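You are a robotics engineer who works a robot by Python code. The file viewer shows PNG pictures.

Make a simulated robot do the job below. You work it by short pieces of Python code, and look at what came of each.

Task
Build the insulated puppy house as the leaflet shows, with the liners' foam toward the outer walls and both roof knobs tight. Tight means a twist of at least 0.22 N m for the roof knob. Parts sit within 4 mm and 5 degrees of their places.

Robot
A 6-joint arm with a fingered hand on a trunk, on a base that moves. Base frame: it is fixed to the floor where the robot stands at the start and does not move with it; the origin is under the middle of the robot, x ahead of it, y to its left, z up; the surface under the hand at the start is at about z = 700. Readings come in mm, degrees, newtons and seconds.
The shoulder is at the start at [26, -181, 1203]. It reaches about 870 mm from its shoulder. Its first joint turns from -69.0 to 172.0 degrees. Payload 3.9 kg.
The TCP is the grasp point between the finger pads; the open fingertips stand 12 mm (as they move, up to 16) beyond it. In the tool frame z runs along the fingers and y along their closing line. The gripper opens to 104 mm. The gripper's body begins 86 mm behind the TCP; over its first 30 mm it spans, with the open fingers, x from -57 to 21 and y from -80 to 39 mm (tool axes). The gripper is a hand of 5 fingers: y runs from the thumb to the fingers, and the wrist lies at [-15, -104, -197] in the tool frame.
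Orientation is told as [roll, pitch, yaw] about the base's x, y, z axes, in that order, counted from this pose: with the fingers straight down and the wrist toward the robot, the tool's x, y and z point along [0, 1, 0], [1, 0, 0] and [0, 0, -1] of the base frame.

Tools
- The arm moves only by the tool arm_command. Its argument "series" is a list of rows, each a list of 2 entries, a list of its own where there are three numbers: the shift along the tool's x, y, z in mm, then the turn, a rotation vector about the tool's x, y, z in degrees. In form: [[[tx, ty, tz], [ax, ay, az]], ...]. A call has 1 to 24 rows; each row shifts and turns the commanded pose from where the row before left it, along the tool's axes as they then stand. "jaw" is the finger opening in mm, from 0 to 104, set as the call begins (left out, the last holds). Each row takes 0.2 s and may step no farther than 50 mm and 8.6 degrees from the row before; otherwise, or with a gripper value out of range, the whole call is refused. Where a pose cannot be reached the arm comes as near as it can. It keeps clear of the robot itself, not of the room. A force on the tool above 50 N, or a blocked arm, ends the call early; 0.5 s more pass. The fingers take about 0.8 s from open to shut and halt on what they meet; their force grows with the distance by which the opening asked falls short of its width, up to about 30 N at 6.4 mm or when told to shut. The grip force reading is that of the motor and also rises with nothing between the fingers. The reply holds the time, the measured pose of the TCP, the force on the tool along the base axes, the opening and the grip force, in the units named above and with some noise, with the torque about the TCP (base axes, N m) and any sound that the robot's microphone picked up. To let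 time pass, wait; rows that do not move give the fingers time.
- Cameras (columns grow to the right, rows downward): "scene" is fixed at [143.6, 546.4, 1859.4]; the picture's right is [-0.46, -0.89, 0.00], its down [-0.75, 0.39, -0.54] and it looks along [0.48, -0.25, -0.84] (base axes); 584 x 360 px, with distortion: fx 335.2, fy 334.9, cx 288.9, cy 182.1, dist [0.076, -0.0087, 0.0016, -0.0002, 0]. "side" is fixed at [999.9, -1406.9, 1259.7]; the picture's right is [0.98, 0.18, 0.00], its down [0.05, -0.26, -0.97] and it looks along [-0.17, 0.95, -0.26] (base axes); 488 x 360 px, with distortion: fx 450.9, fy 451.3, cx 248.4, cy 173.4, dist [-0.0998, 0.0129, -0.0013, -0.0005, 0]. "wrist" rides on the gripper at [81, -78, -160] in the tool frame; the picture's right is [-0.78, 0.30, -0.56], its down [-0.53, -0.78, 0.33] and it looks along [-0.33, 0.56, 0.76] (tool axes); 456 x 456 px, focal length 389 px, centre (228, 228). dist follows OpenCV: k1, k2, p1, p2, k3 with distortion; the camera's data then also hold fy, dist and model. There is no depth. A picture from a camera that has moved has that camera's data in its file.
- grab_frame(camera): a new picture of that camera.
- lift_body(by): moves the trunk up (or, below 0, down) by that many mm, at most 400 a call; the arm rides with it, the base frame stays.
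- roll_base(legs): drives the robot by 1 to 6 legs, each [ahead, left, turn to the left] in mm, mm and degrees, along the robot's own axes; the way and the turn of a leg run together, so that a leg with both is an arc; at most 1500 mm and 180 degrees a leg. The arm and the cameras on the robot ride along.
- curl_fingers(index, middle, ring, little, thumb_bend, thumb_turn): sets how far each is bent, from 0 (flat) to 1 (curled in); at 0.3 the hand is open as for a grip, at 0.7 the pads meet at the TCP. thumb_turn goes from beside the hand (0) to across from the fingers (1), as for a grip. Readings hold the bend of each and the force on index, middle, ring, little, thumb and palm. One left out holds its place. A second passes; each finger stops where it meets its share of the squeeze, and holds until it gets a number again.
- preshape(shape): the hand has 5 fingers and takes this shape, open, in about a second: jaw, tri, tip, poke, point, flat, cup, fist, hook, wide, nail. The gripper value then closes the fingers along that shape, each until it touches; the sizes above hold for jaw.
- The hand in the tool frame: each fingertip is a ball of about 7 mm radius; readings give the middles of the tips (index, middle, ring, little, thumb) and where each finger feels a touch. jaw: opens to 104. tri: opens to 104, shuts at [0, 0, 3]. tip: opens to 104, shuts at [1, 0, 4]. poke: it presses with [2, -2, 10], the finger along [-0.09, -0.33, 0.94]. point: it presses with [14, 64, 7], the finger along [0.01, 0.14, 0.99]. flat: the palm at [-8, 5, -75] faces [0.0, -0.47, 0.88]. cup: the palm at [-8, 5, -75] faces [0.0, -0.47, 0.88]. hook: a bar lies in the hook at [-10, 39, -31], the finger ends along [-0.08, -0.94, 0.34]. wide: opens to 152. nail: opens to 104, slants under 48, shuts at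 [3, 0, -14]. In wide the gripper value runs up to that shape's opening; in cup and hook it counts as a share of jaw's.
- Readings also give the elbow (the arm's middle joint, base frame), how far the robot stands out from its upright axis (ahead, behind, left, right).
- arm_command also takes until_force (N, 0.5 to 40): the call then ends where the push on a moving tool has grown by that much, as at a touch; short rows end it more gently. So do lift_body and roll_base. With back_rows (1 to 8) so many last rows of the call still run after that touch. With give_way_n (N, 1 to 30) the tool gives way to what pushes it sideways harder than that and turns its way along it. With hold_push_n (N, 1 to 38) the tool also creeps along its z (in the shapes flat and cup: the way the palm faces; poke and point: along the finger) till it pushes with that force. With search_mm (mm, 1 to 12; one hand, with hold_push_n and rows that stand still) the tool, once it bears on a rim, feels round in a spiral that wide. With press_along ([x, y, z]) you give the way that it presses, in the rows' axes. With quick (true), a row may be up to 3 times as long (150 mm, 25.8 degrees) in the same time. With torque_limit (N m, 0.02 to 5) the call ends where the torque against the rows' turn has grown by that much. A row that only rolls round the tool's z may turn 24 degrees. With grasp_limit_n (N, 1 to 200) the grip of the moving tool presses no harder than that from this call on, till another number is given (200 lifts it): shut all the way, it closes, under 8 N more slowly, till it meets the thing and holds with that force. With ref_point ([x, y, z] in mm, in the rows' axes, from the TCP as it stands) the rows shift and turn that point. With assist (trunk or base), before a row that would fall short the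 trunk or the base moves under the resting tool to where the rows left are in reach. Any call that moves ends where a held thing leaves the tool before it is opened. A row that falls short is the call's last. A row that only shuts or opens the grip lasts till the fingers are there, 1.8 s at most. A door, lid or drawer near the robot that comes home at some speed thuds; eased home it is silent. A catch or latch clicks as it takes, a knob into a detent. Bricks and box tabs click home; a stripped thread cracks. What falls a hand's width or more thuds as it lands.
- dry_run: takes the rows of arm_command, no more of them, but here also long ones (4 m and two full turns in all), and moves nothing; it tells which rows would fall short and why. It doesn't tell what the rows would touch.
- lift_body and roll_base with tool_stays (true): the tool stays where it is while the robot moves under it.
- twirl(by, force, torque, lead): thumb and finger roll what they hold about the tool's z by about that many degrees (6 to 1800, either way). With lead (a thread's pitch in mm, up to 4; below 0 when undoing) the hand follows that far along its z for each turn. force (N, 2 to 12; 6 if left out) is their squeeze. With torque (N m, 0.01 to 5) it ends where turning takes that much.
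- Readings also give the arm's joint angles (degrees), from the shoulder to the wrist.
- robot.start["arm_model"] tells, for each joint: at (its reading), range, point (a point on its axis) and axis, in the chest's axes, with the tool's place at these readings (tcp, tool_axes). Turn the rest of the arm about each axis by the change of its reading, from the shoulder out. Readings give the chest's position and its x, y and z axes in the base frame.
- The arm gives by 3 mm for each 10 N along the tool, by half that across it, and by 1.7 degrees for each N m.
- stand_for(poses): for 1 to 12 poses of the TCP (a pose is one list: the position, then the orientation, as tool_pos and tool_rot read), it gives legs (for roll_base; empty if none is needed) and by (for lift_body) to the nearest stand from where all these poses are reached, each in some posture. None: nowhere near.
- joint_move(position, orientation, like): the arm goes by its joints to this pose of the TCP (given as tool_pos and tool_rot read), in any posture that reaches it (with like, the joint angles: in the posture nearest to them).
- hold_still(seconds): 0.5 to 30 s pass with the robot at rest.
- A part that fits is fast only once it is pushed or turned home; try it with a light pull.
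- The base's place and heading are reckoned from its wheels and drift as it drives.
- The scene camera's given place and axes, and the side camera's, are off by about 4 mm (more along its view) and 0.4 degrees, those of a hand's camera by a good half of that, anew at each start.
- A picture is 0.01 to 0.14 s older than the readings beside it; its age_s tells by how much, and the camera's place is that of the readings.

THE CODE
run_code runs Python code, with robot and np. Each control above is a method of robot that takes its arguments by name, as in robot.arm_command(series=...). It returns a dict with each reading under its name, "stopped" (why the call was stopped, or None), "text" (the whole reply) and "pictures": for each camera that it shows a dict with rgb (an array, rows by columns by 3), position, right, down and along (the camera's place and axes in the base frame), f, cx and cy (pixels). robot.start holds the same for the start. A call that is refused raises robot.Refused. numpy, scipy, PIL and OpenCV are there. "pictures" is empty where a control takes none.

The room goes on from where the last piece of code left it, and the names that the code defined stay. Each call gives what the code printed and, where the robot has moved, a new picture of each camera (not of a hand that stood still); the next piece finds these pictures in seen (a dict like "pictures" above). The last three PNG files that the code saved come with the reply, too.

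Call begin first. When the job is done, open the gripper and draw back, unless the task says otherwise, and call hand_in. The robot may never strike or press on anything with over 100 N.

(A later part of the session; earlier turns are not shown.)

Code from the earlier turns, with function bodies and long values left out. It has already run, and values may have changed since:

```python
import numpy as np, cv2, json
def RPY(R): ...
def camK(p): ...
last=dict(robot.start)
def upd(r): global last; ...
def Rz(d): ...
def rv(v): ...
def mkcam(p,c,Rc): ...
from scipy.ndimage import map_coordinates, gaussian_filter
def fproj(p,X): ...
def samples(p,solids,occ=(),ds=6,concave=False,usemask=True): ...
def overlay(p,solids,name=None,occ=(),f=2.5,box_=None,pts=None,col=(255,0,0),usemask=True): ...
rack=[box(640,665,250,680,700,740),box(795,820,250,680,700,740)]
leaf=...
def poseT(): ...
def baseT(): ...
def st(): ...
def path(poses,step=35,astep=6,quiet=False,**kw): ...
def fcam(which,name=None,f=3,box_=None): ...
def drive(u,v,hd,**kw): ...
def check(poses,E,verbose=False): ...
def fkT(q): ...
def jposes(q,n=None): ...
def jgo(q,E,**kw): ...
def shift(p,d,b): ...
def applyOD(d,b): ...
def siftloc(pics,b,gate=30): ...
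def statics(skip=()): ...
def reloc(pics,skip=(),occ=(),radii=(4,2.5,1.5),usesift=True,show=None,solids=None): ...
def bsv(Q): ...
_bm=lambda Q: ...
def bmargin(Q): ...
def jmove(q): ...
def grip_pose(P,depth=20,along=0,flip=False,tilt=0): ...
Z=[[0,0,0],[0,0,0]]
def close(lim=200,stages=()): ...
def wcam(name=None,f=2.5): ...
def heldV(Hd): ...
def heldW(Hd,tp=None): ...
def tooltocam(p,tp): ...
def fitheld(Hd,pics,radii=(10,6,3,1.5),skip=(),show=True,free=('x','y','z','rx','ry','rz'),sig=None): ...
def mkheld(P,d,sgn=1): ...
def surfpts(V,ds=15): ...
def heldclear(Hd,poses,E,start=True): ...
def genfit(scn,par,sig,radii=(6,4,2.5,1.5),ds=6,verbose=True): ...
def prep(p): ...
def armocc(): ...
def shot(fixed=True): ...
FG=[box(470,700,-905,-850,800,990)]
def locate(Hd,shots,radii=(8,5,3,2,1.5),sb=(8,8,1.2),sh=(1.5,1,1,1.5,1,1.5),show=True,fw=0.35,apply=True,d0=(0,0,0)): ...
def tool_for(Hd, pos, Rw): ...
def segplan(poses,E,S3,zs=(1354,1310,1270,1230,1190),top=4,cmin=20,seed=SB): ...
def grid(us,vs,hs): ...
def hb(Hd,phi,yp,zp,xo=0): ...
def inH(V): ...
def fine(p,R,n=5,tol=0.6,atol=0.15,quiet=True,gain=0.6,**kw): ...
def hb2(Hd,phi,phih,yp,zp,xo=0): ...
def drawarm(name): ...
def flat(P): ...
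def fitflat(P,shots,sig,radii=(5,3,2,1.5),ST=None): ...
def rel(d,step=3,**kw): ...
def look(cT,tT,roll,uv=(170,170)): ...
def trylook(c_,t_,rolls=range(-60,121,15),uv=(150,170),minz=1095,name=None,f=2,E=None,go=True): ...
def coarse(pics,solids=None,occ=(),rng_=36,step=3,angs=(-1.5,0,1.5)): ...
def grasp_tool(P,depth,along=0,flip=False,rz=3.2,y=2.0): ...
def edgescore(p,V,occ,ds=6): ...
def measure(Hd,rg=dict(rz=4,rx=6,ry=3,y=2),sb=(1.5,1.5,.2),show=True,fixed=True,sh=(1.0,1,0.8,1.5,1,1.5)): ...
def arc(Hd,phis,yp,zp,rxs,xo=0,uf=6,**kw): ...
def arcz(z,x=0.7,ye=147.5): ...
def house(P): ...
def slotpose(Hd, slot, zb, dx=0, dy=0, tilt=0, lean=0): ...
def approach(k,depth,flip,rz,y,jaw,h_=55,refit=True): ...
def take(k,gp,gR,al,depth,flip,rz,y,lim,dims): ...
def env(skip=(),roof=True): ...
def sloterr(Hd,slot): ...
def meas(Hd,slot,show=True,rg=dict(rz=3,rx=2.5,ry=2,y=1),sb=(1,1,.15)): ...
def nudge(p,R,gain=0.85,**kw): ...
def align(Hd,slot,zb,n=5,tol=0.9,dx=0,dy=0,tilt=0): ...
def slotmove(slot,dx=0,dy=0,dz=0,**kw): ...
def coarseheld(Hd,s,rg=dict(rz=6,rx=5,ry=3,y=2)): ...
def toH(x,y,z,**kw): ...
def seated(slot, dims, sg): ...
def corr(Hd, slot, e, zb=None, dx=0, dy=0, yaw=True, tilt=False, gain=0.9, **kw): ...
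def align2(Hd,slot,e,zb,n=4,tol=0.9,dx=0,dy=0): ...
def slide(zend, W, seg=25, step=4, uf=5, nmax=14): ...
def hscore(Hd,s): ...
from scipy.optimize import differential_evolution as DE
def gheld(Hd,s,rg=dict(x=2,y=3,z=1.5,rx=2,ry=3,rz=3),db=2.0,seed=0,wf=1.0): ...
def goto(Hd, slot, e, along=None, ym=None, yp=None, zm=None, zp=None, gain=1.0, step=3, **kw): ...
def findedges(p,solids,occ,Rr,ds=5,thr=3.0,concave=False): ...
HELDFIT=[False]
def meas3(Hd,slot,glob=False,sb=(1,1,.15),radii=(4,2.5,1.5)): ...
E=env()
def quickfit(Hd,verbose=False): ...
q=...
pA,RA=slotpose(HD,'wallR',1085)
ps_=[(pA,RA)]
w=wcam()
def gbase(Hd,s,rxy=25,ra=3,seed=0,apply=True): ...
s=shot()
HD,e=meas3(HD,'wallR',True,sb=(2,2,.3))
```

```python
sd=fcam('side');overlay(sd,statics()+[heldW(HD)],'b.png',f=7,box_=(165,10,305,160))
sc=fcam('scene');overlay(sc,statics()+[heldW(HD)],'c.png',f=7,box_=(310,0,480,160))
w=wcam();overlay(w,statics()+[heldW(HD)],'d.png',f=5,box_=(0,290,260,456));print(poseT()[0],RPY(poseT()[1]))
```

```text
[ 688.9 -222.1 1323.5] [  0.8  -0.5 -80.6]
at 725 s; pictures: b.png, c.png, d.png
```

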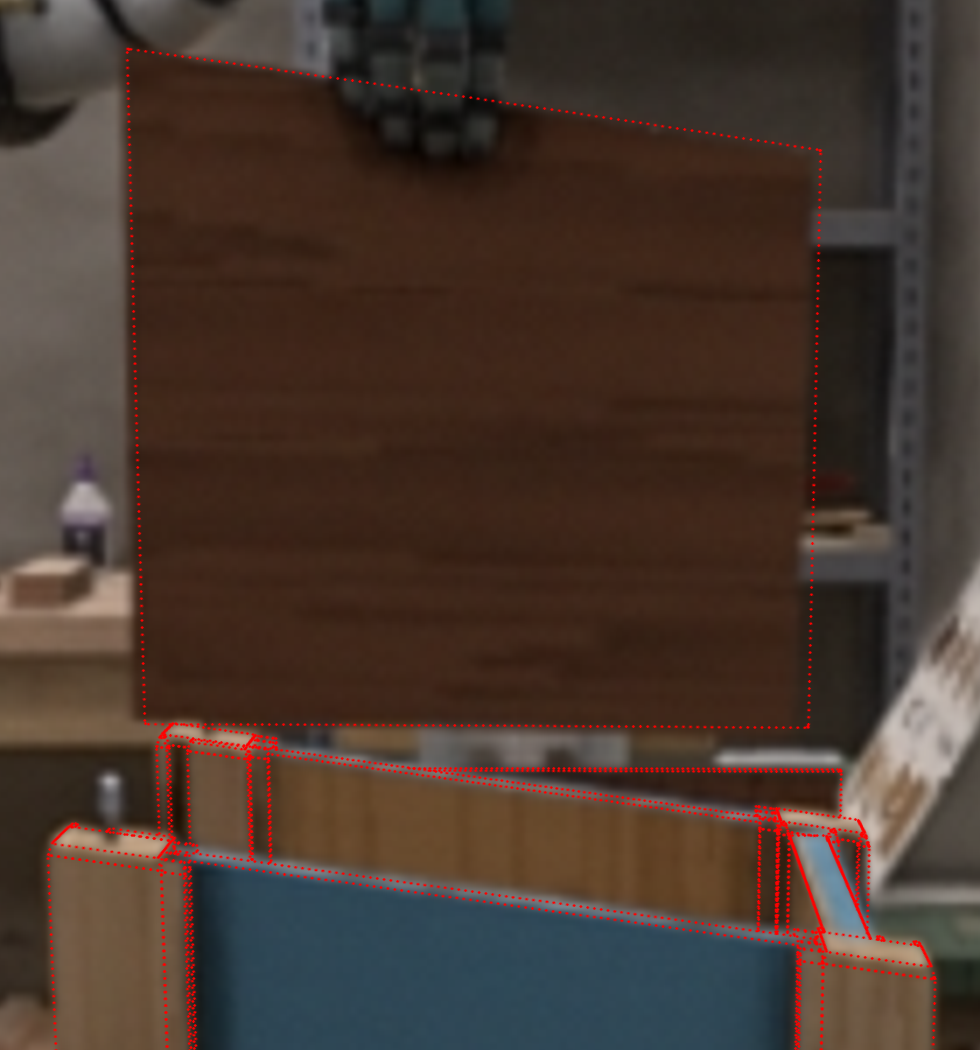

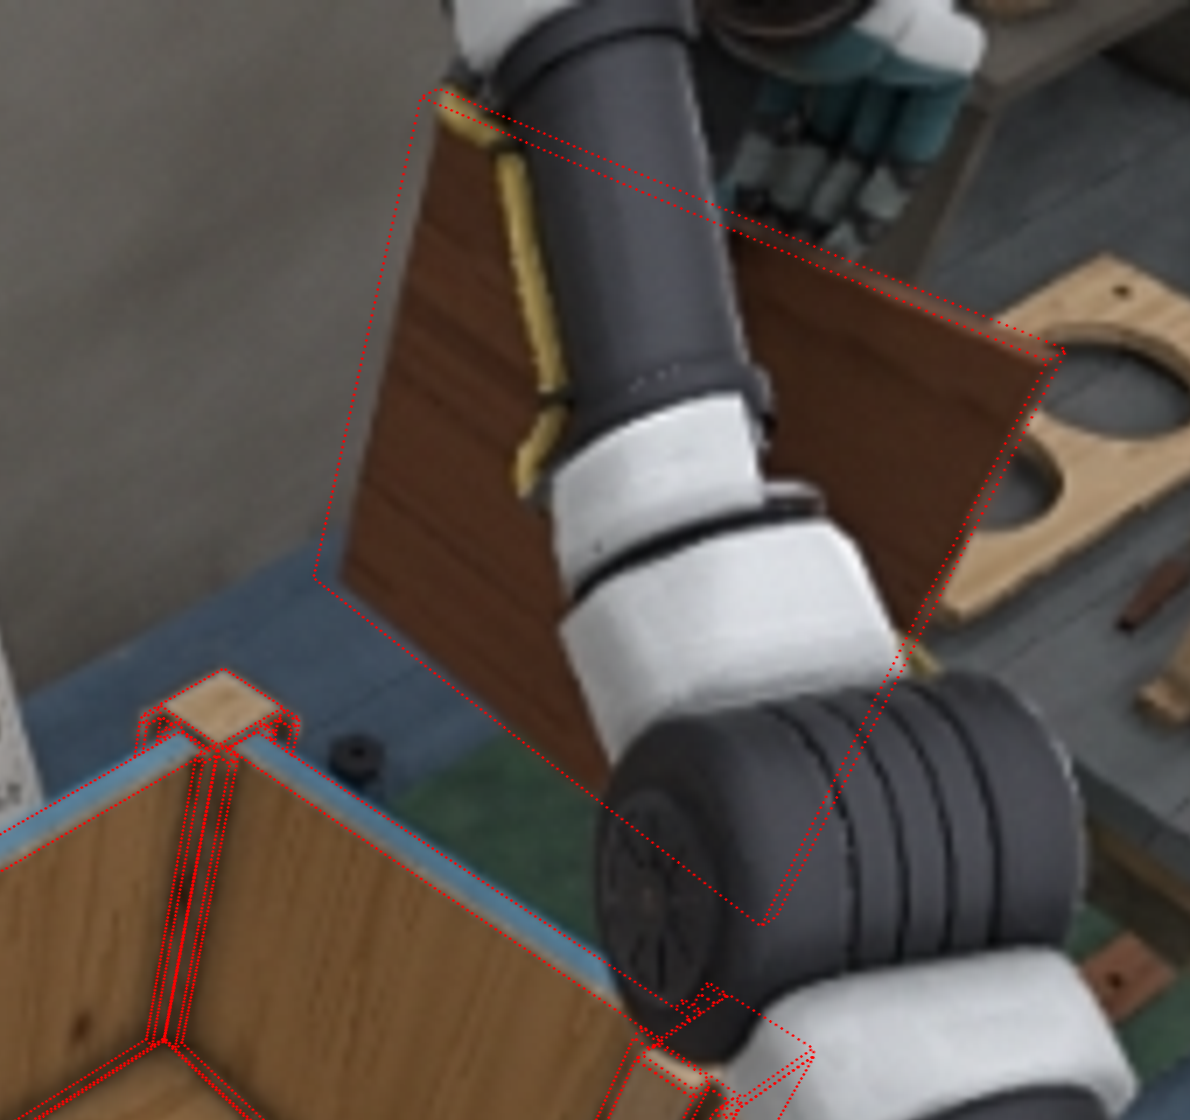

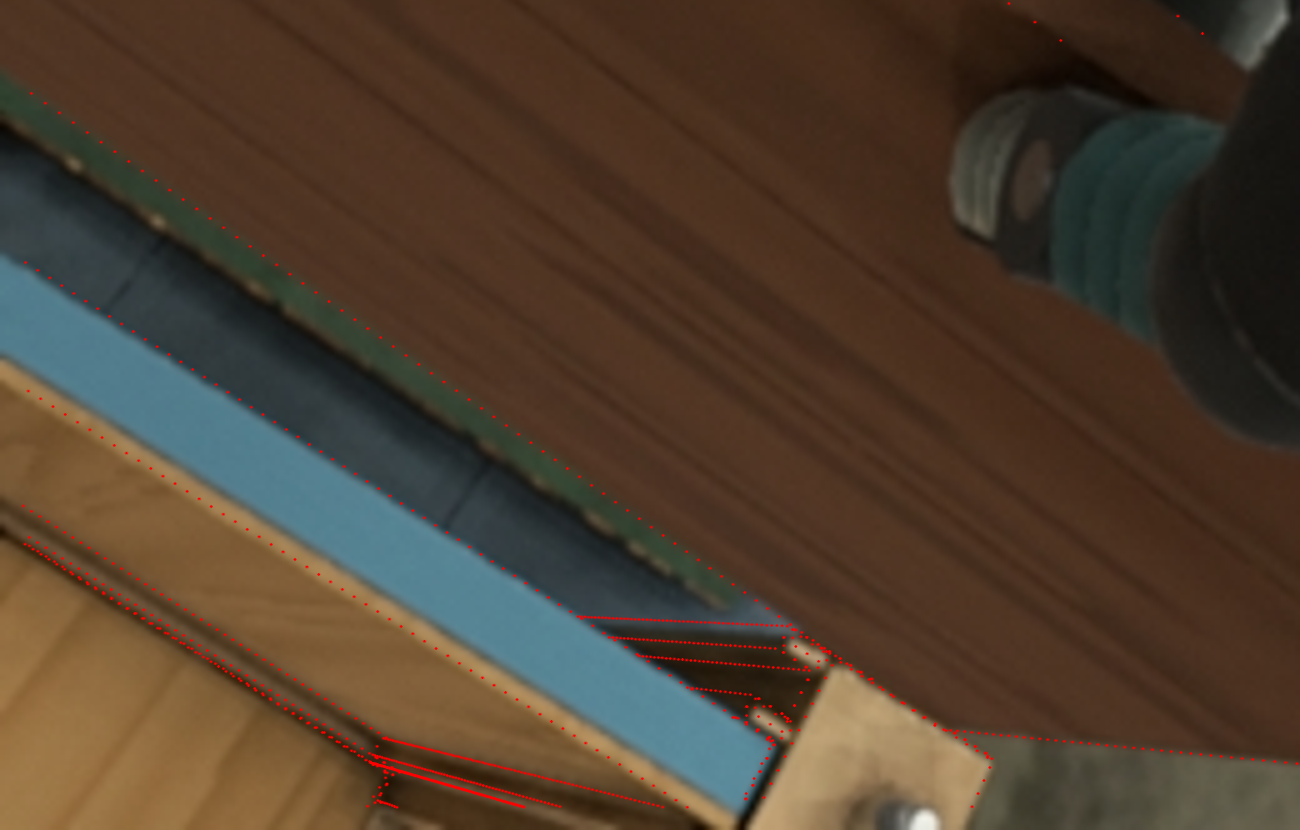

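```python
s=shot();p,R=s['tp'];ST=statics();oc=rack+leaf
for rz0 in (9.35,12.5,16):
    def scn(q):
        hv=[heldV(q)@R.T+p];return [(s['sc'],hv,ST+oc+s['arm'][:0]+s['arm'],1),(s['sd'],hv,ST+oc+s['arm']+FG,1)]
    q=genfit(scn,{**HD,'rz':rz0},dict(x=6,y=6,z=3,rx=2,ry=2,rz=5),(5,3,2,1.5));sloterr(q,'wallR')
overlay(s['sc'],statics()+[heldW(q)],'c.png',f=7,box_=(310,0,480,160))
overlay(s['w'],statics()+[heldW(q)],'d.png',f=2.5)
print(s['sc'].get('age_s'),s['w'].get('age_s'),last['fingertips'])
```

```text
x=0.77(0.3) y=0.80(0.6) z=3.08(0.2) rx=1.07(0.3) ry=-1.81(0.1) rz=12.38(0.3)
  n/med: [(78, 0.08), (202, 0.19)]
  slot: along=-12.4 ym=-0.9 yp=14.8 zm=1082.1 zp=1077.1 topy=9.6
x=0.77(0.3) y=0.80(0.6) z=3.08(0.2) rx=1.08(0.3) ry=-1.81(0.1) rz=12.39(0.3)
  n/med: [(78, 0.08), (202, 0.19)]
  slot: along=-12.4 ym=-1.0 yp=14.8 zm=1082.1 zp=1077.1 topy=9.6
x=0.77(0.3) y=0.81(0.6) z=3.08(0.2) rx=1.09(0.3) ry=-1.81(0.1) rz=12.40(0.3)
  n/med: [(78, 0.08), (202, 0.19)]
  slot: along=-12.4 ym=-1.1 yp=14.8 zm=1082.1 zp=1077.1 topy=9.6
0.037 0.023 [[6.0, 7.2, 3.5], [-11.8, 6.2, 3.9], [-27.7, 3.5, 0.5], [-41.6, 2.9, -12.0], [-0.1, -13.4, 3.0]]
at 725 s; pictures: c.png, d.png
```

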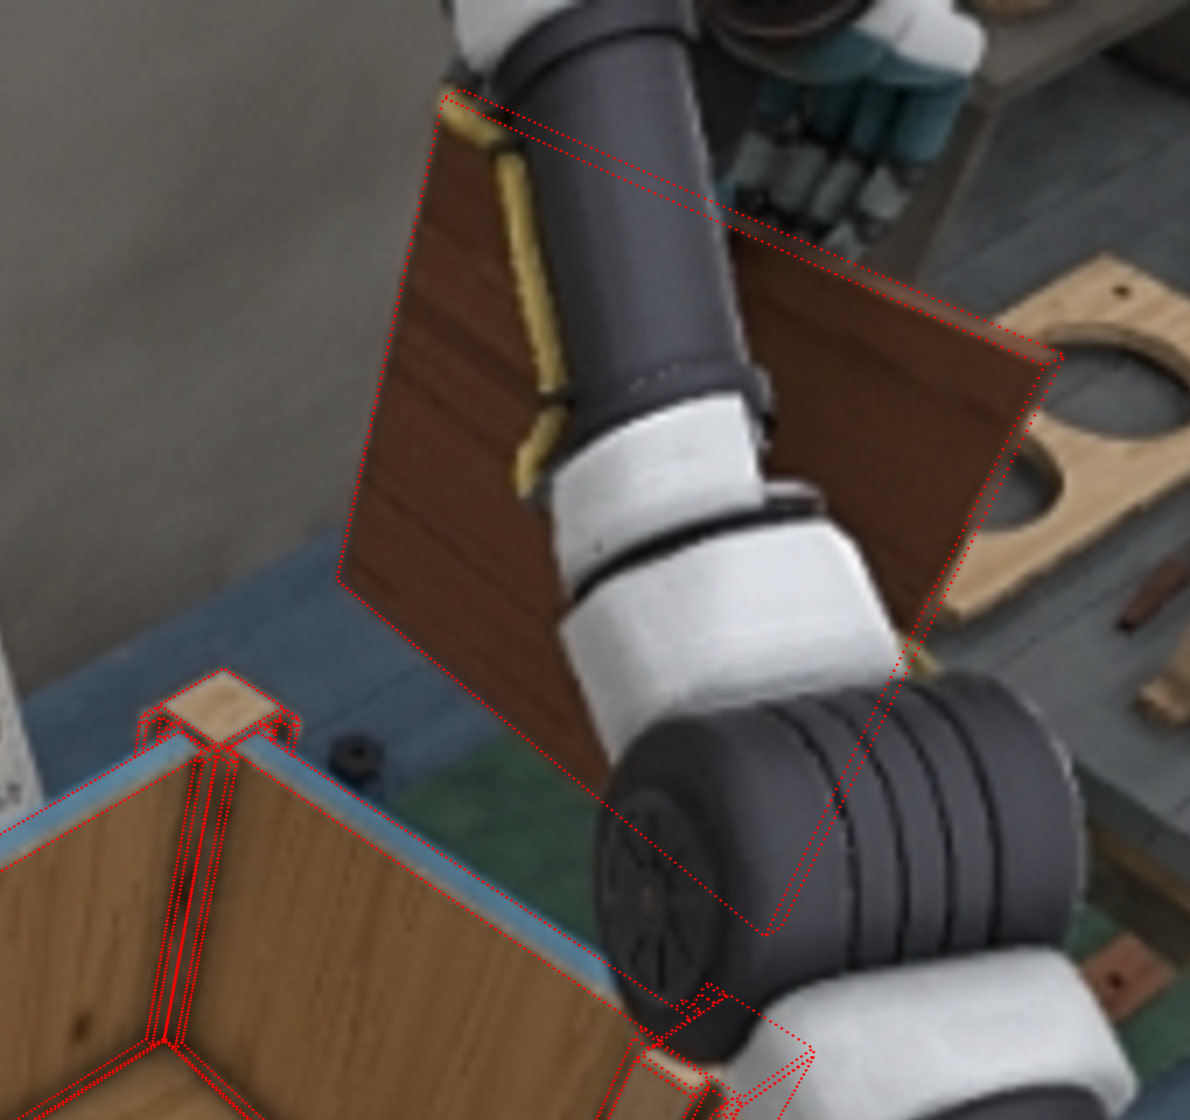

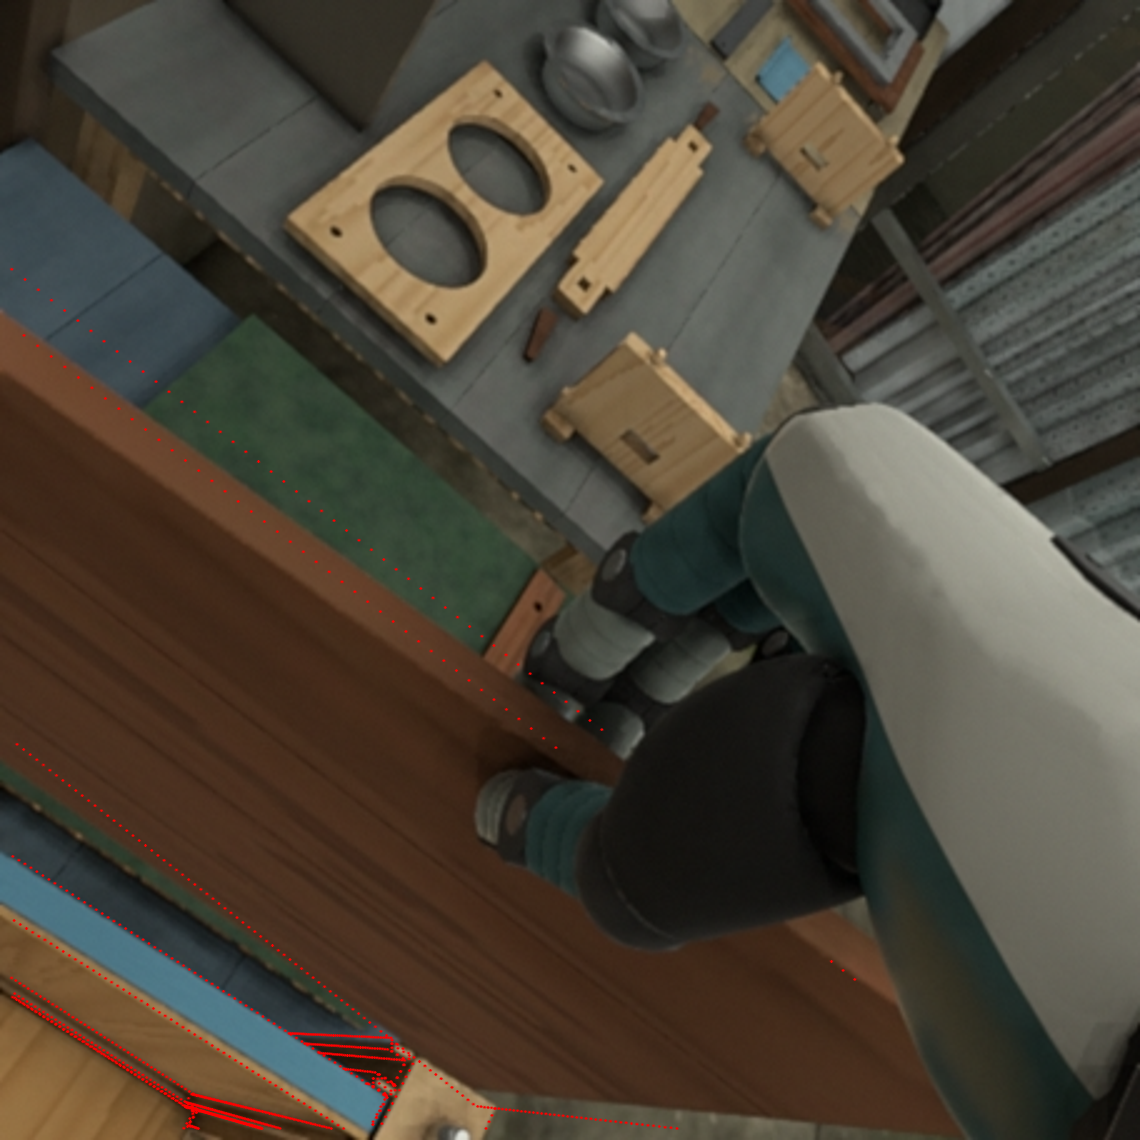

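```python
def jointfit(Hd,s,sig,d0=(0,0,0),radii=(5,3,2,1.5),fw=1.0):
    p,R=s['tp'];ST=statics();oc=rack+leaf;pc=np.r_[p[:2],0];wt=tooltocam(s['w'],s['tp']);K,_,Rc,c=camK(wt)
    par=dict(Hd,bx=d0[0],by=d0[1],ba=d0[2],bz=0,br=0,bp=0)
    def scn(q):
        Rn=rv([q['br'],q['bp'],q['ba']])@R;pn=p+[q['bx'],q['by'],q['bz']];w=mkcam(wt,Rn@c+pn,Rc@Rn.T);hv=[heldV(q)@Rn.T+pn]
        return [(w,ST+hv,oc,1),(s['sc'],hv,ST+oc+s['arm'],fw),(s['sd'],hv,ST+oc+s['arm']+FG,fw)]
    q=genfit(scn,par,sig,radii);return q,scn(q)
sig=dict(x=2,y=2,z=2,rx=2,ry=2,rz=3,bx=8,by=8,ba=3,bz=1,br=.15,bp=.15,L=2,dh=3,h=2)
for d0,H0 in (((0,0,0),HD),((-4,-3,-2.5),{**HD,'ry':-1.8,'rz':10.0}),((-6,-3,-1.2),{**HD,'ry':-1.8,'rz':10.0})):
    q,o=jointfit(H0,s,sig,d0)
overlay(o[0][0],o[0][1],'d.png',f=5,box_=(0,290,260,456));overlay(o[1][0],o[1][1],'c.png',f=5,box_=(310,0,480,160));
```

```text
x=1.24(0.8) y=-1.73(0.3) z=2.84(0.6) rx=1.16(0.1) ry=-1.33(0.2) rz=9.20(0.1) bx=-0.35(0.8) by=0.61(0.3) ba=-0.06(0.1) bz=0.15(0.6) br=-0.24(0.0) bp=-0.07(0.1) L=280.71(0.5) dh=37.06(1.0) h=256.56(0.5)
  n/med: [(399, 0.34), (49, 0.25), (157, 0.3)]
x=4.62(0.9) y=-2.04(0.3) z=1.94(0.6) rx=1.02(0.1) ry=-1.35(0.2) rz=9.43(0.1) bx=-3.69(0.8) by=0.38(0.3) ba=-0.15(0.1) bz=-0.59(0.6) br=-0.23(0.0) bp=0.08(0.1) L=281.09(0.5) dh=38.46(0.9) h=256.51(0.5)
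  n/med: [(376, 0.26), (55, 0.51), (159, 0.2)]
x=4.12(0.9) y=-1.97(0.3) z=2.16(0.6) rx=1.03(0.1) ry=-1.33(0.2) rz=9.42(0.1) bx=-3.23(0.8) by=0.38(0.3) ba=-0.18(0.1) bz=-0.38(0.6) br=-0.24(0.0) bp=0.05(0.1) L=281.04(0.5) dh=38.39(1.0) h=256.53(0.5)
  n/med: [(382, 0.28), (54, 0.42), (158, 0.21)]
at 725 s; pictures: d.png, c.png
```

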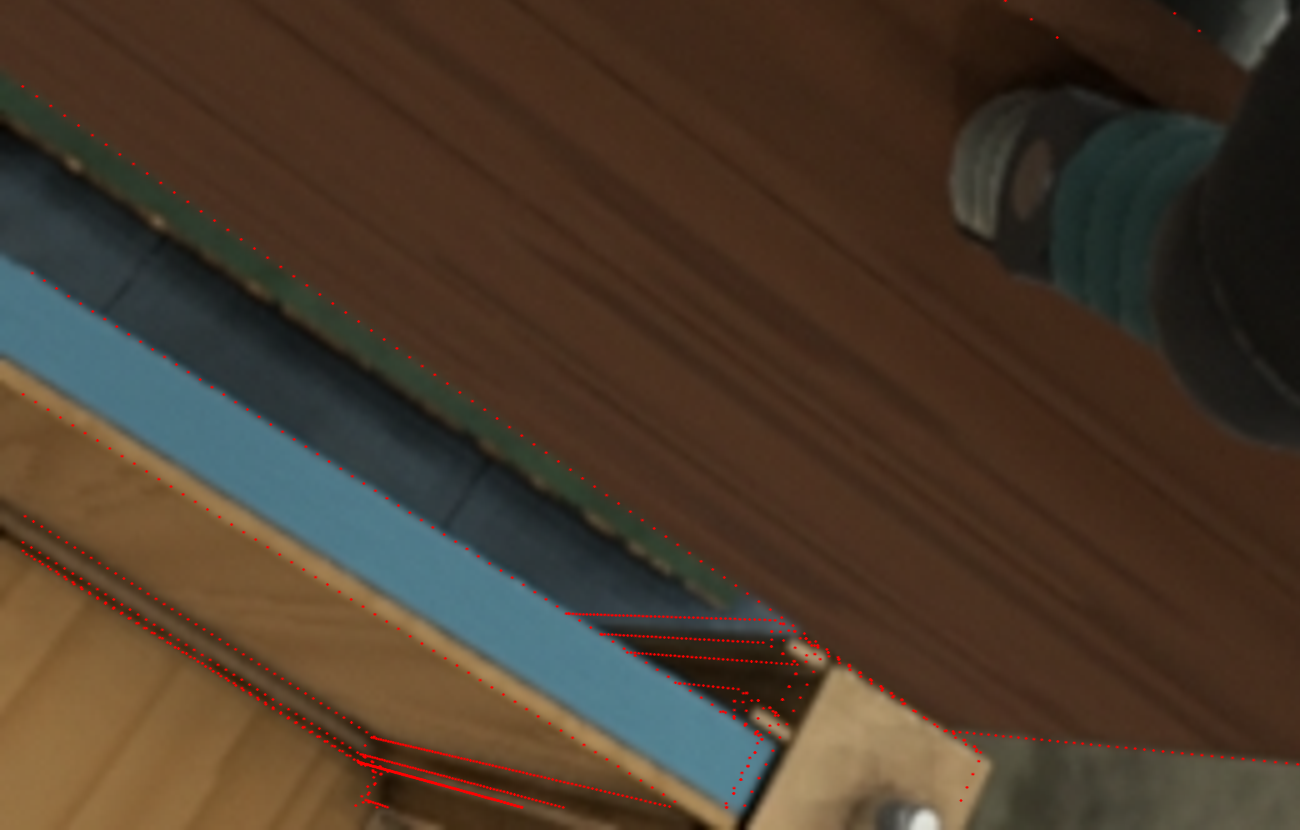

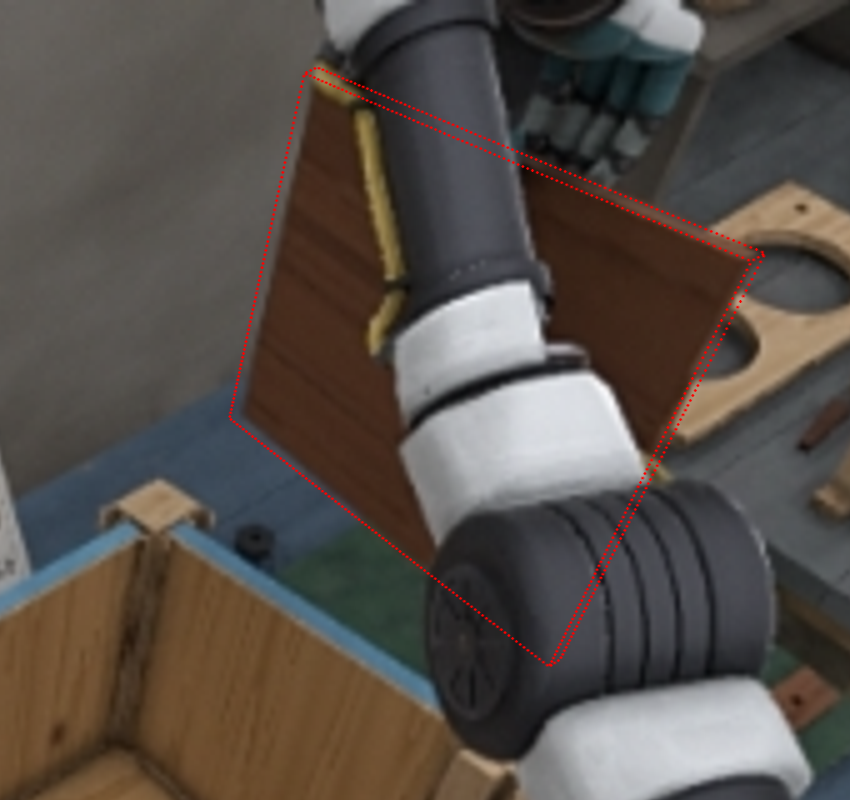

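```python
def fixfit(Hd,s,slot):
    p,R=s['tp'];ST=statics();oc=rack+leaf
    def scn(q):
        hv=[heldV(q)@R.T+p];return [(s['sc'],hv,ST+oc+s['arm'],1),(s['sd'],hv,ST+oc+s['arm']+FG,1)]
    q=genfit(scn,dict(Hd),dict(x=6,y=6,z=3,rx=2,ry=2,rz=5),(5,3,2,1.5));return q,sloterr(q,slot)
slotmove('wallR',dx=12,dy=-4,dz=-12);upd(robot.hold_still(seconds=2))
s=shot();q,_=fixfit(HD,s,'wallR')
gbase(HD,s,rxy=20,ra=5,apply=False)
HD,e=meas3(HD,'wallR',True,sb=(2,2,.3))
```

```text
H [   1.3 -193.6 1312.9] rot [  0.9  -0.5 -80.6] F [-0.3  0.1 -3.5] M [-0.02, 0.0, 0.0] op 0.6 ff [13.0, 1.6, 2.6, 0.2, 17.4, 0.1] 
x=2.94(0.3) y=0.60(0.6) z=4.26(0.2) rx=1.56(0.3) ry=0.04(0.1) rz=8.79(0.3)
  n/med: [(78, 0.08), (199, 0.2)]
  slot: along=7.8 ym=0.1 yp=-1.8 zm=1065.6 zp=1070.0 topy=4.5
gbase [-0.5 -0.9 -0.1] [403.  95. 191.] was [375. 100. 189.]
global 620 {'x': 4.99, 'y': -1.38, 'z': 2.83, 'rx': 1.6, 'ry': 0.1, 'rz': 8.73} [-1.9 -0.2]
bx=0.83(0.9) by=0.44(0.8) ba=-0.09(0.1) x=4.16(0.6) y=-1.17(0.2) z=3.09(0.4) rx=1.71(0.0) ry=0.04(0.1) rz=8.65(0.1)
  n/med: [(351, 0.24), (78, 0.32), (198, 0.31)]
base [149.6 363.8 -10.2]
  slot: along=8.6 ym=-1.9 yp=-4.0 zm=1066.8 zp=1071.1 topy=3.1
at 729 s; pictures: scene, wrist, side, a.png
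```

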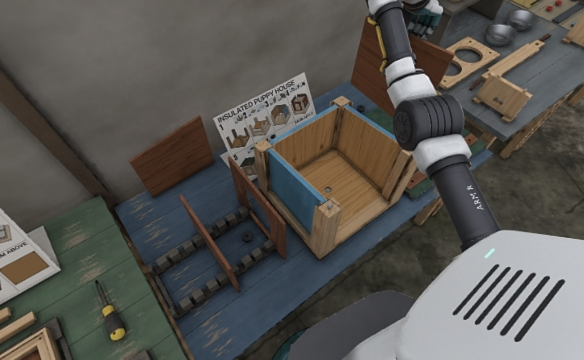

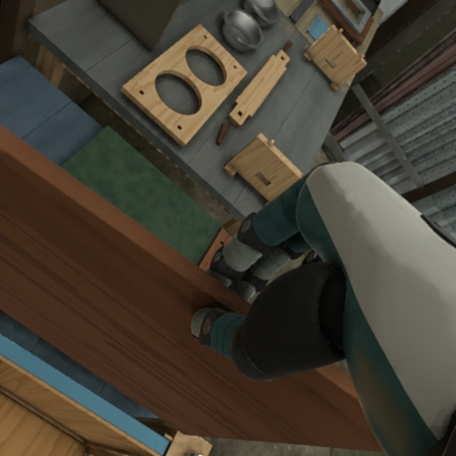

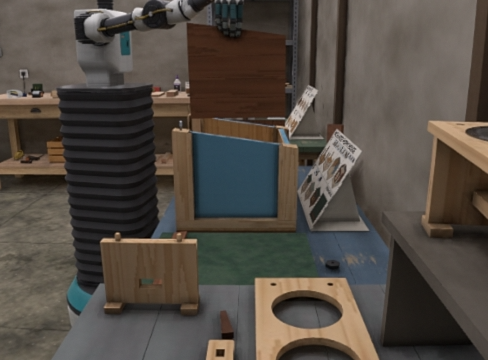

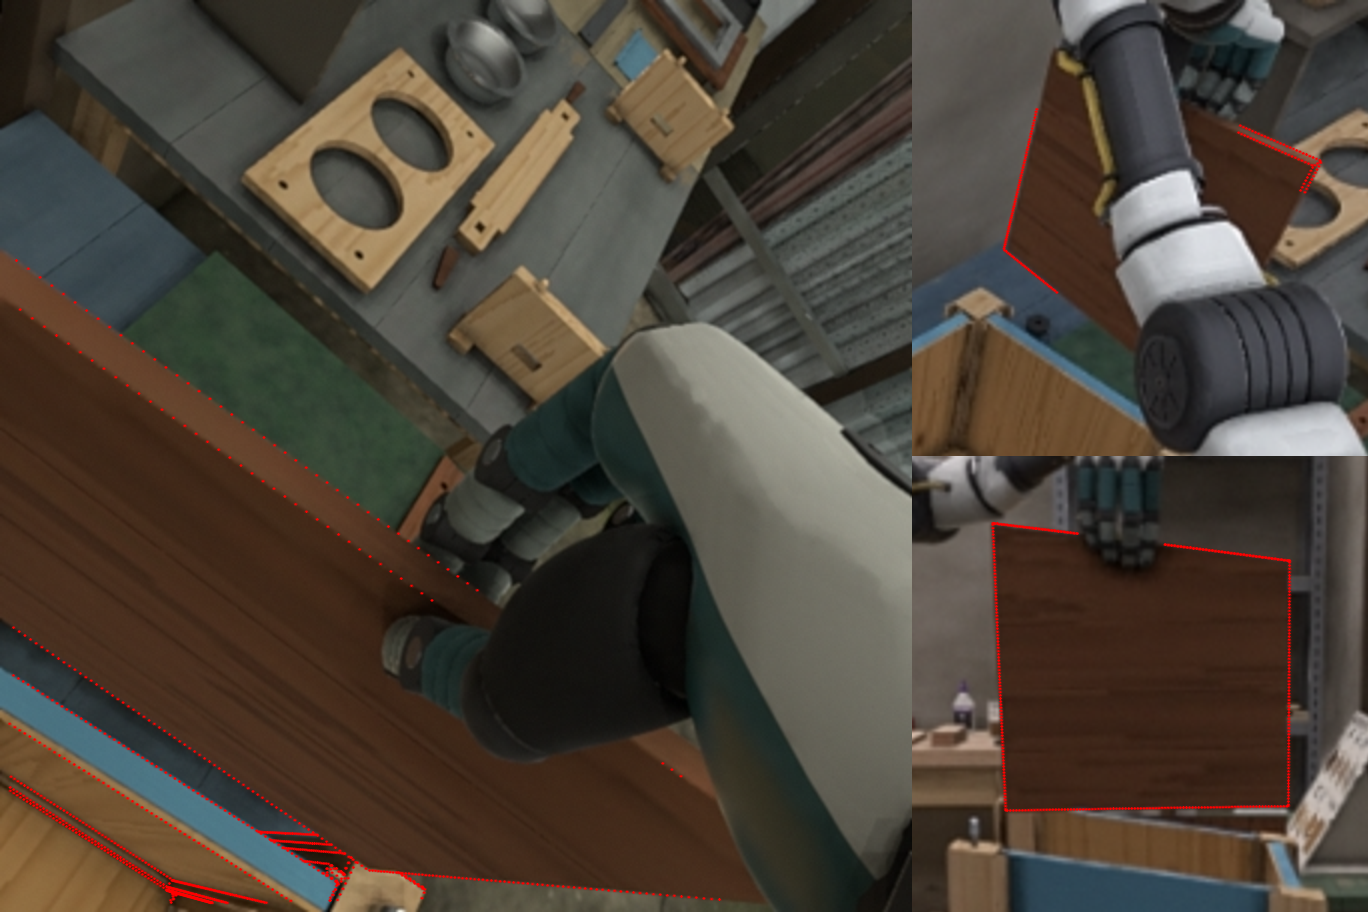

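```python
goto(HD,'wallR',e,along=4,ym=0,yp=0,zm=1034,zp=1034,until_force=4)
upd(robot.arm_command(series=[Z]*5,jaw=0,grasp_limit_n=200));st()
for i in range(6):
    upd(robot.hold_still(seconds=0.5));HD=quickfit(HD);print({k:round(float(HD[k]),2) for k in('y','rx','ry','rz')},last['finger forces'],last['opening'])
HD,e=meas3(HD,'wallR',True)
```

```text
T pos [ 699.7 -220.7 1277.6] rot [  0.2  -0.3 -81.2] F [-0.  -0.3 -3.9] M [-0.05, 0.0, -0.02] open 0.0 grip 30.6 ff [19.2, 3.4, 4.0, 0.6, 27.6, 0.0] q [ 86  14   0  27 -30 -90  51] stop None
   | mean force: [-0.1, -0.08, -3.37]
   | touch: [[7.3, 2.9, 4.4], [-10.3, -0.6, 3.3], [-27.5, -3.7, -0.5], [-39.6, -5.0, -12.7], [0.5, -8.2, 2.6]]
{'y': -2.5, 'rx': 1.81, 'ry': -0.95, 'rz': 10.32} [19.1, 3.7, 4.1, 0.9, 27.7, 0.0] 0.0
{'y': -2.61, 'rx': 1.88, 'ry': -0.78, 'rz': 10.15} [19.0, 3.8, 4.3, 0.5, 27.4, 0.0] 0.0
{'y': -2.62, 'rx': 1.88, 'ry': -0.71, 'rz': 10.12} [18.9, 3.8, 4.5, 0.4, 27.7, 0.1] 0.0
{'y': -2.56, 'rx': 1.98, 'ry': -0.78, 'rz': 9.98} [18.9, 3.8, 4.6, 0.3, 27.6, 0.0] 0.0
{'y': -2.52, 'rx': 1.95, 'ry': -0.81, 'rz': 9.97} [18.9, 3.7, 4.6, 0.5, 27.6, 0.0] 0.0
{'y': -2.85, 'rx': 1.7, 'ry': -0.56, 'rz': 8.91} [20.1, 3.5, 5.0, 0.7, 29.2, 0.0] 0.0
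global 644 {'x': 4.95, 'y': -2.7, 'z': 3.54, 'rx': 1.61, 'ry': -0.38, 'rz': 8.93} [-0.7 -0.1]
bx=0.26(0.7) by=-0.05(0.6) ba=-0.07(0.1) x=4.56(0.6) y=-2.09(0.2) z=4.53(0.4) rx=1.81(0.0) ry=-0.80(0.1) rz=9.09(0.1)
  n/med: [(318, 0.26), (78, 0.28), (199, 0.33)]
base [149.8 363.7 -10.3]
  slot: along=2.5 ym=-2.2 yp=0.7 zm=1034.0 zp=1030.6 topy=5.9
at 737 s; pictures: scene, wrist, side, a.png
```

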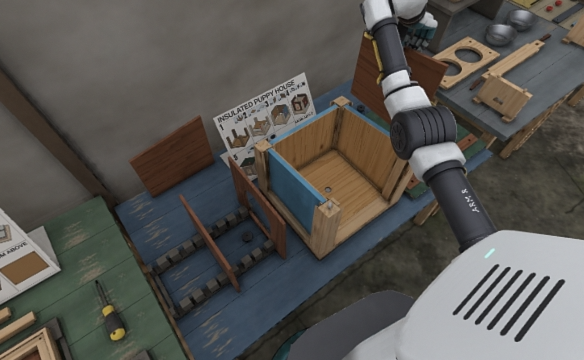

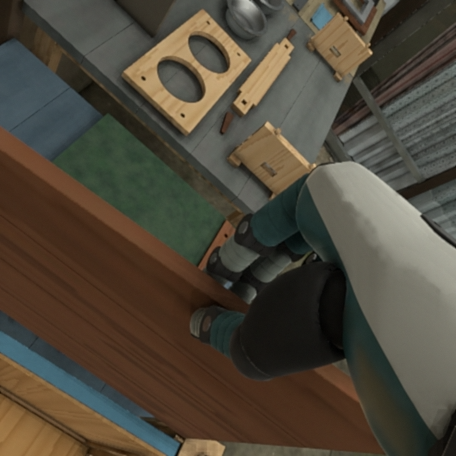

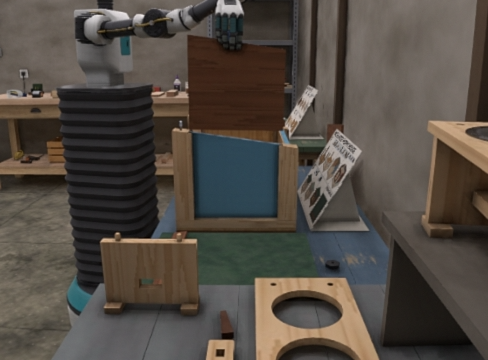

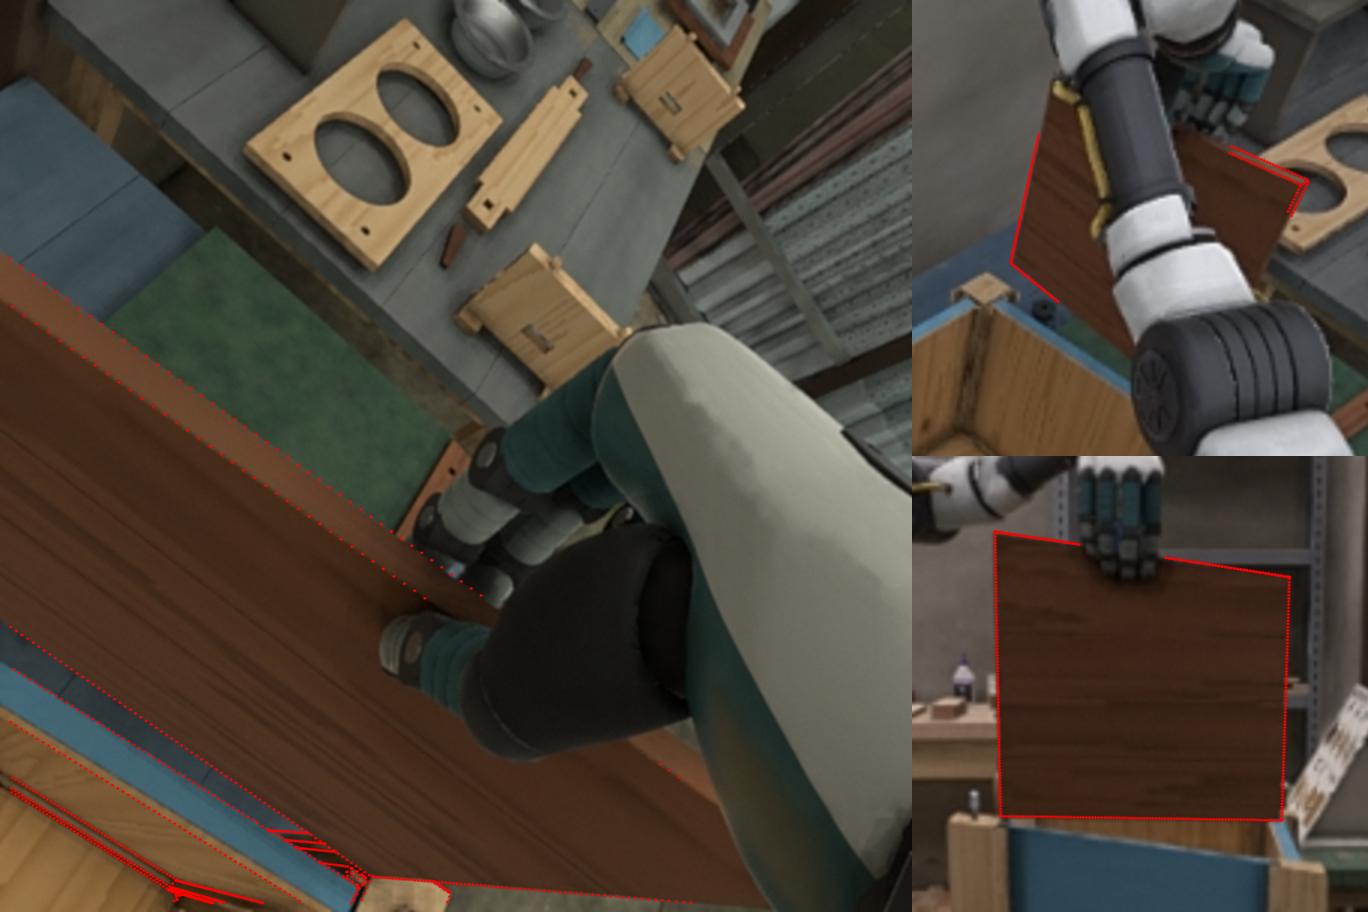

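```python
goto(HD,'wallR',e,along=3,ym=0,yp=0,zm=1029,zp=1029,gain=0.9,until_force=4)
HD,e=meas3(HD,'wallR')
if abs(e['ym'])>1.2:
    goto(HD,'wallR',e,along=3,ym=0,yp=0,gain=0.7,until_force=4);HD,e=meas3(HD,'wallR')
slotmove('wallR',dy=-e['ym']*0.7,dz=1013-e['zm'],step=2,until_force=2.5)
HD,e=meas3(HD,'wallR',True)
```

```text
bx=0.64(0.7) by=0.42(0.6) ba=0.04(0.1) x=3.21(0.6) y=-2.25(0.2) z=4.42(0.4) rx=1.73(0.0) ry=-1.05(0.1) rz=9.14(0.1)
  n/med: [(315, 0.25), (84, 0.49), (196, 0.35)]
base [150.5 364.1 -10.3]
  slot: along=2.4 ym=-0.6 yp=-0.1 zm=1029.6 zp=1028.0 topy=6.2
H [  -1.1 -198.  1257.4] rot [  0.8  -0.3 -80.8] F [-0.1 -0.1 -3.7] M [0.01, -0.03, -0.01] op 0.0 ff [21.1, 3.7, 4.9, 0.3, 30.0, 0.0] 
global 579 {'x': 3.31, 'y': -3.41, 'z': 5.25, 'rx': 1.72, 'ry': -1.08, 'rz': 9.52} [ 0.4 -1.7]
bx=0.58(0.7) by=-0.80(0.6) ba=-0.11(0.1) x=3.09(0.6) y=-3.36(0.2) z=5.09(0.4) rx=1.76(0.0) ry=-1.28(0.1) rz=9.50(0.1)
  n/med: [(301, 0.3), (84, 0.1), (194, 0.22)]
base [151.1 363.3 -10.4]
  slot: along=-1.4 ym=-1.1 yp=1.6 zm=1013.0 zp=1010.1 topy=6.8
at 742 s; pictures: scene, wrist, side, a.png
```

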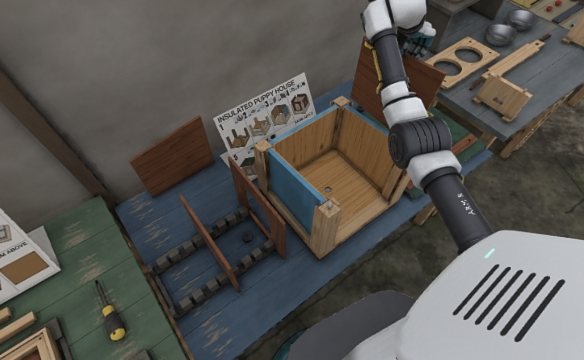

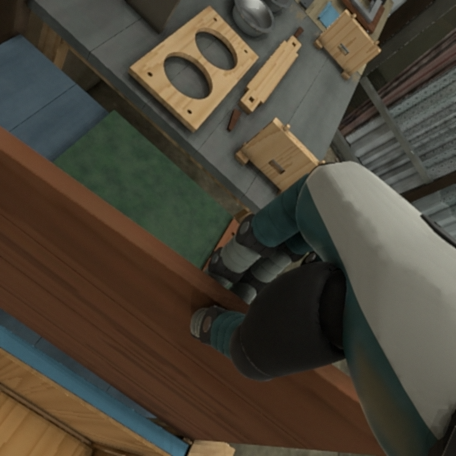

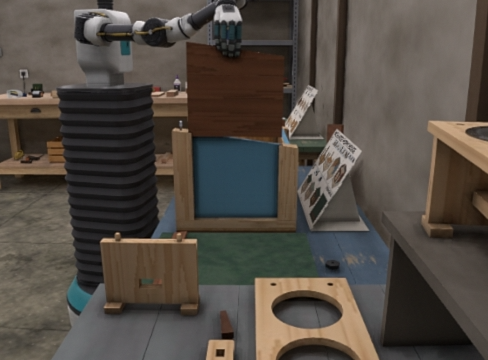

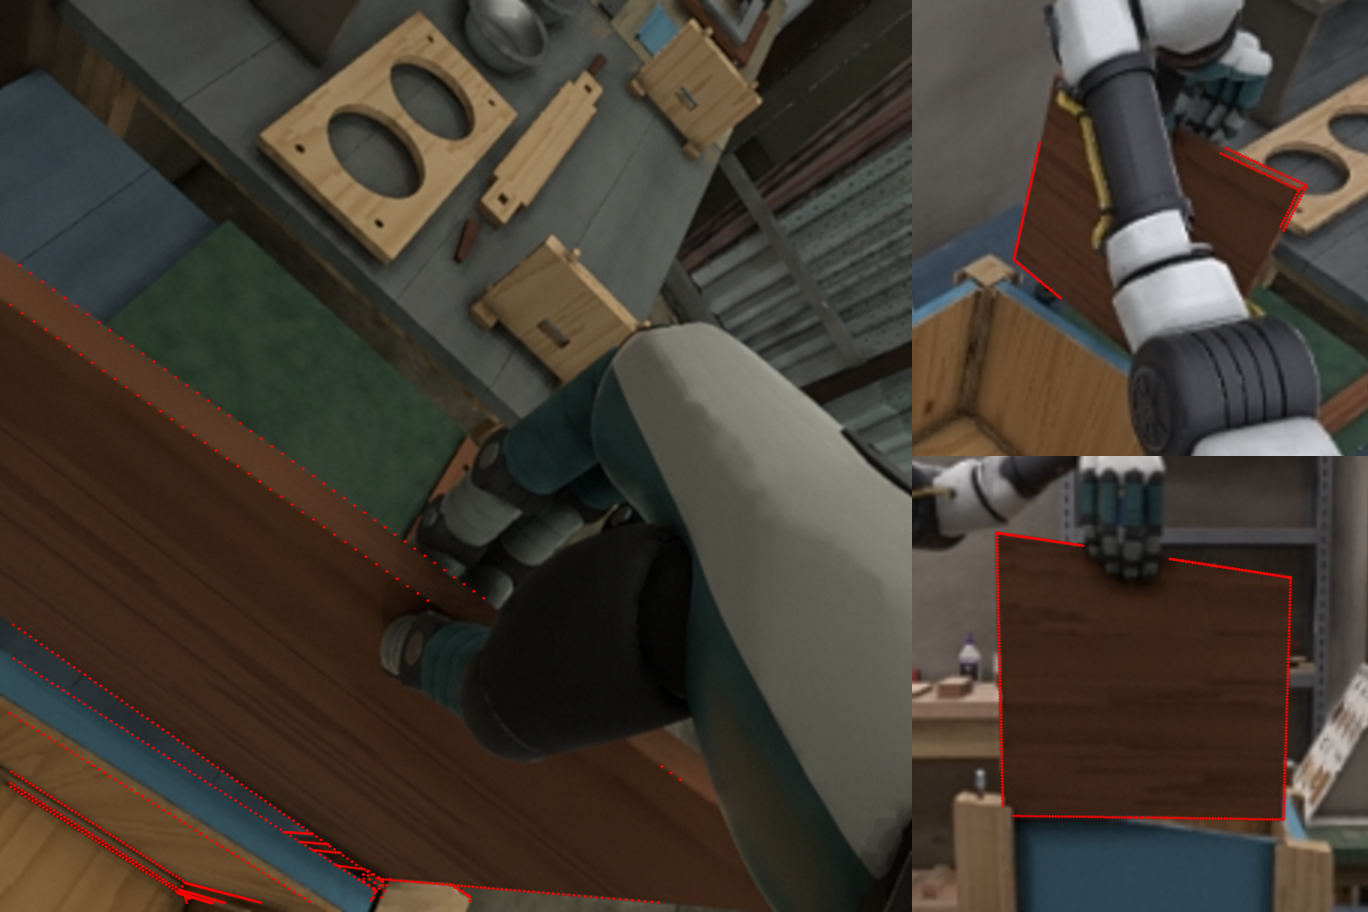

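```python
goto(HD,'wallR',e,along=-1,ym=e['ym']-2.5,yp=e['ym']-2.5,zm=990,zp=990,gain=1,until_force=3)
HD,e=meas3(HD,'wallR',True)
for i in range(2):
    if abs(e['yp']-e['ym']*0.5)<1.2 and e['along']<0.8: break
    goto(HD,'wallR',e,along=min(e['along'],-0.5),yp=e['ym']*0.5,gain=0.7,until_force=3);HD,e=meas3(HD,'wallR')
```

```text
global 621 {'x': 1.61, 'y': -2.47, 'z': 4.66, 'rx': 1.61, 'ry': -0.98, 'rz': 8.84} [0.8 1.3]
bx=-0.09(0.7) by=0.64(0.6) ba=0.04(0.1) x=2.27(0.5) y=-2.23(0.2) z=5.23(0.4) rx=1.65(0.0) ry=-0.87(0.1) rz=8.96(0.1)
  n/med: [(282, 0.3), (93, 0.18), (192, 0.32)]
base [151.  364.  -10.3]
  slot: along=-0.3 ym=-0.3 yp=-2.9 zm=989.1 zp=990.5 topy=3.6
bx=-0.04(0.7) by=-0.12(0.6) ba=0.02(0.1) x=2.37(0.5) y=-2.13(0.2) z=5.43(0.4) rx=1.58(0.0) ry=-0.88(0.1) rz=9.16(0.1)
  n/med: [(277, 0.35), (95, 0.14), (192, 0.27)]
base [150.9 363.8 -10.3]
  slot: along=-0.0 ym=-0.4 yp=-2.1 zm=989.0 zp=990.3 topy=3.6
bx=0.07(0.7) by=0.09(0.6) ba=-0.08(0.1) x=2.96(0.5) y=-1.84(0.2) z=5.29(0.4) rx=1.46(0.0) ry=-0.52(0.1) rz=8.83(0.1)
  n/med: [(292, 0.33), (94, 0.18), (191, 0.22)]
base [151.  363.9 -10.4]
  slot: along=1.0 ym=-0.5 yp=-1.0 zm=987.1 zp=990.2 topy=4.2
at 747 s; pictures: scene, wrist, side, a.png
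```

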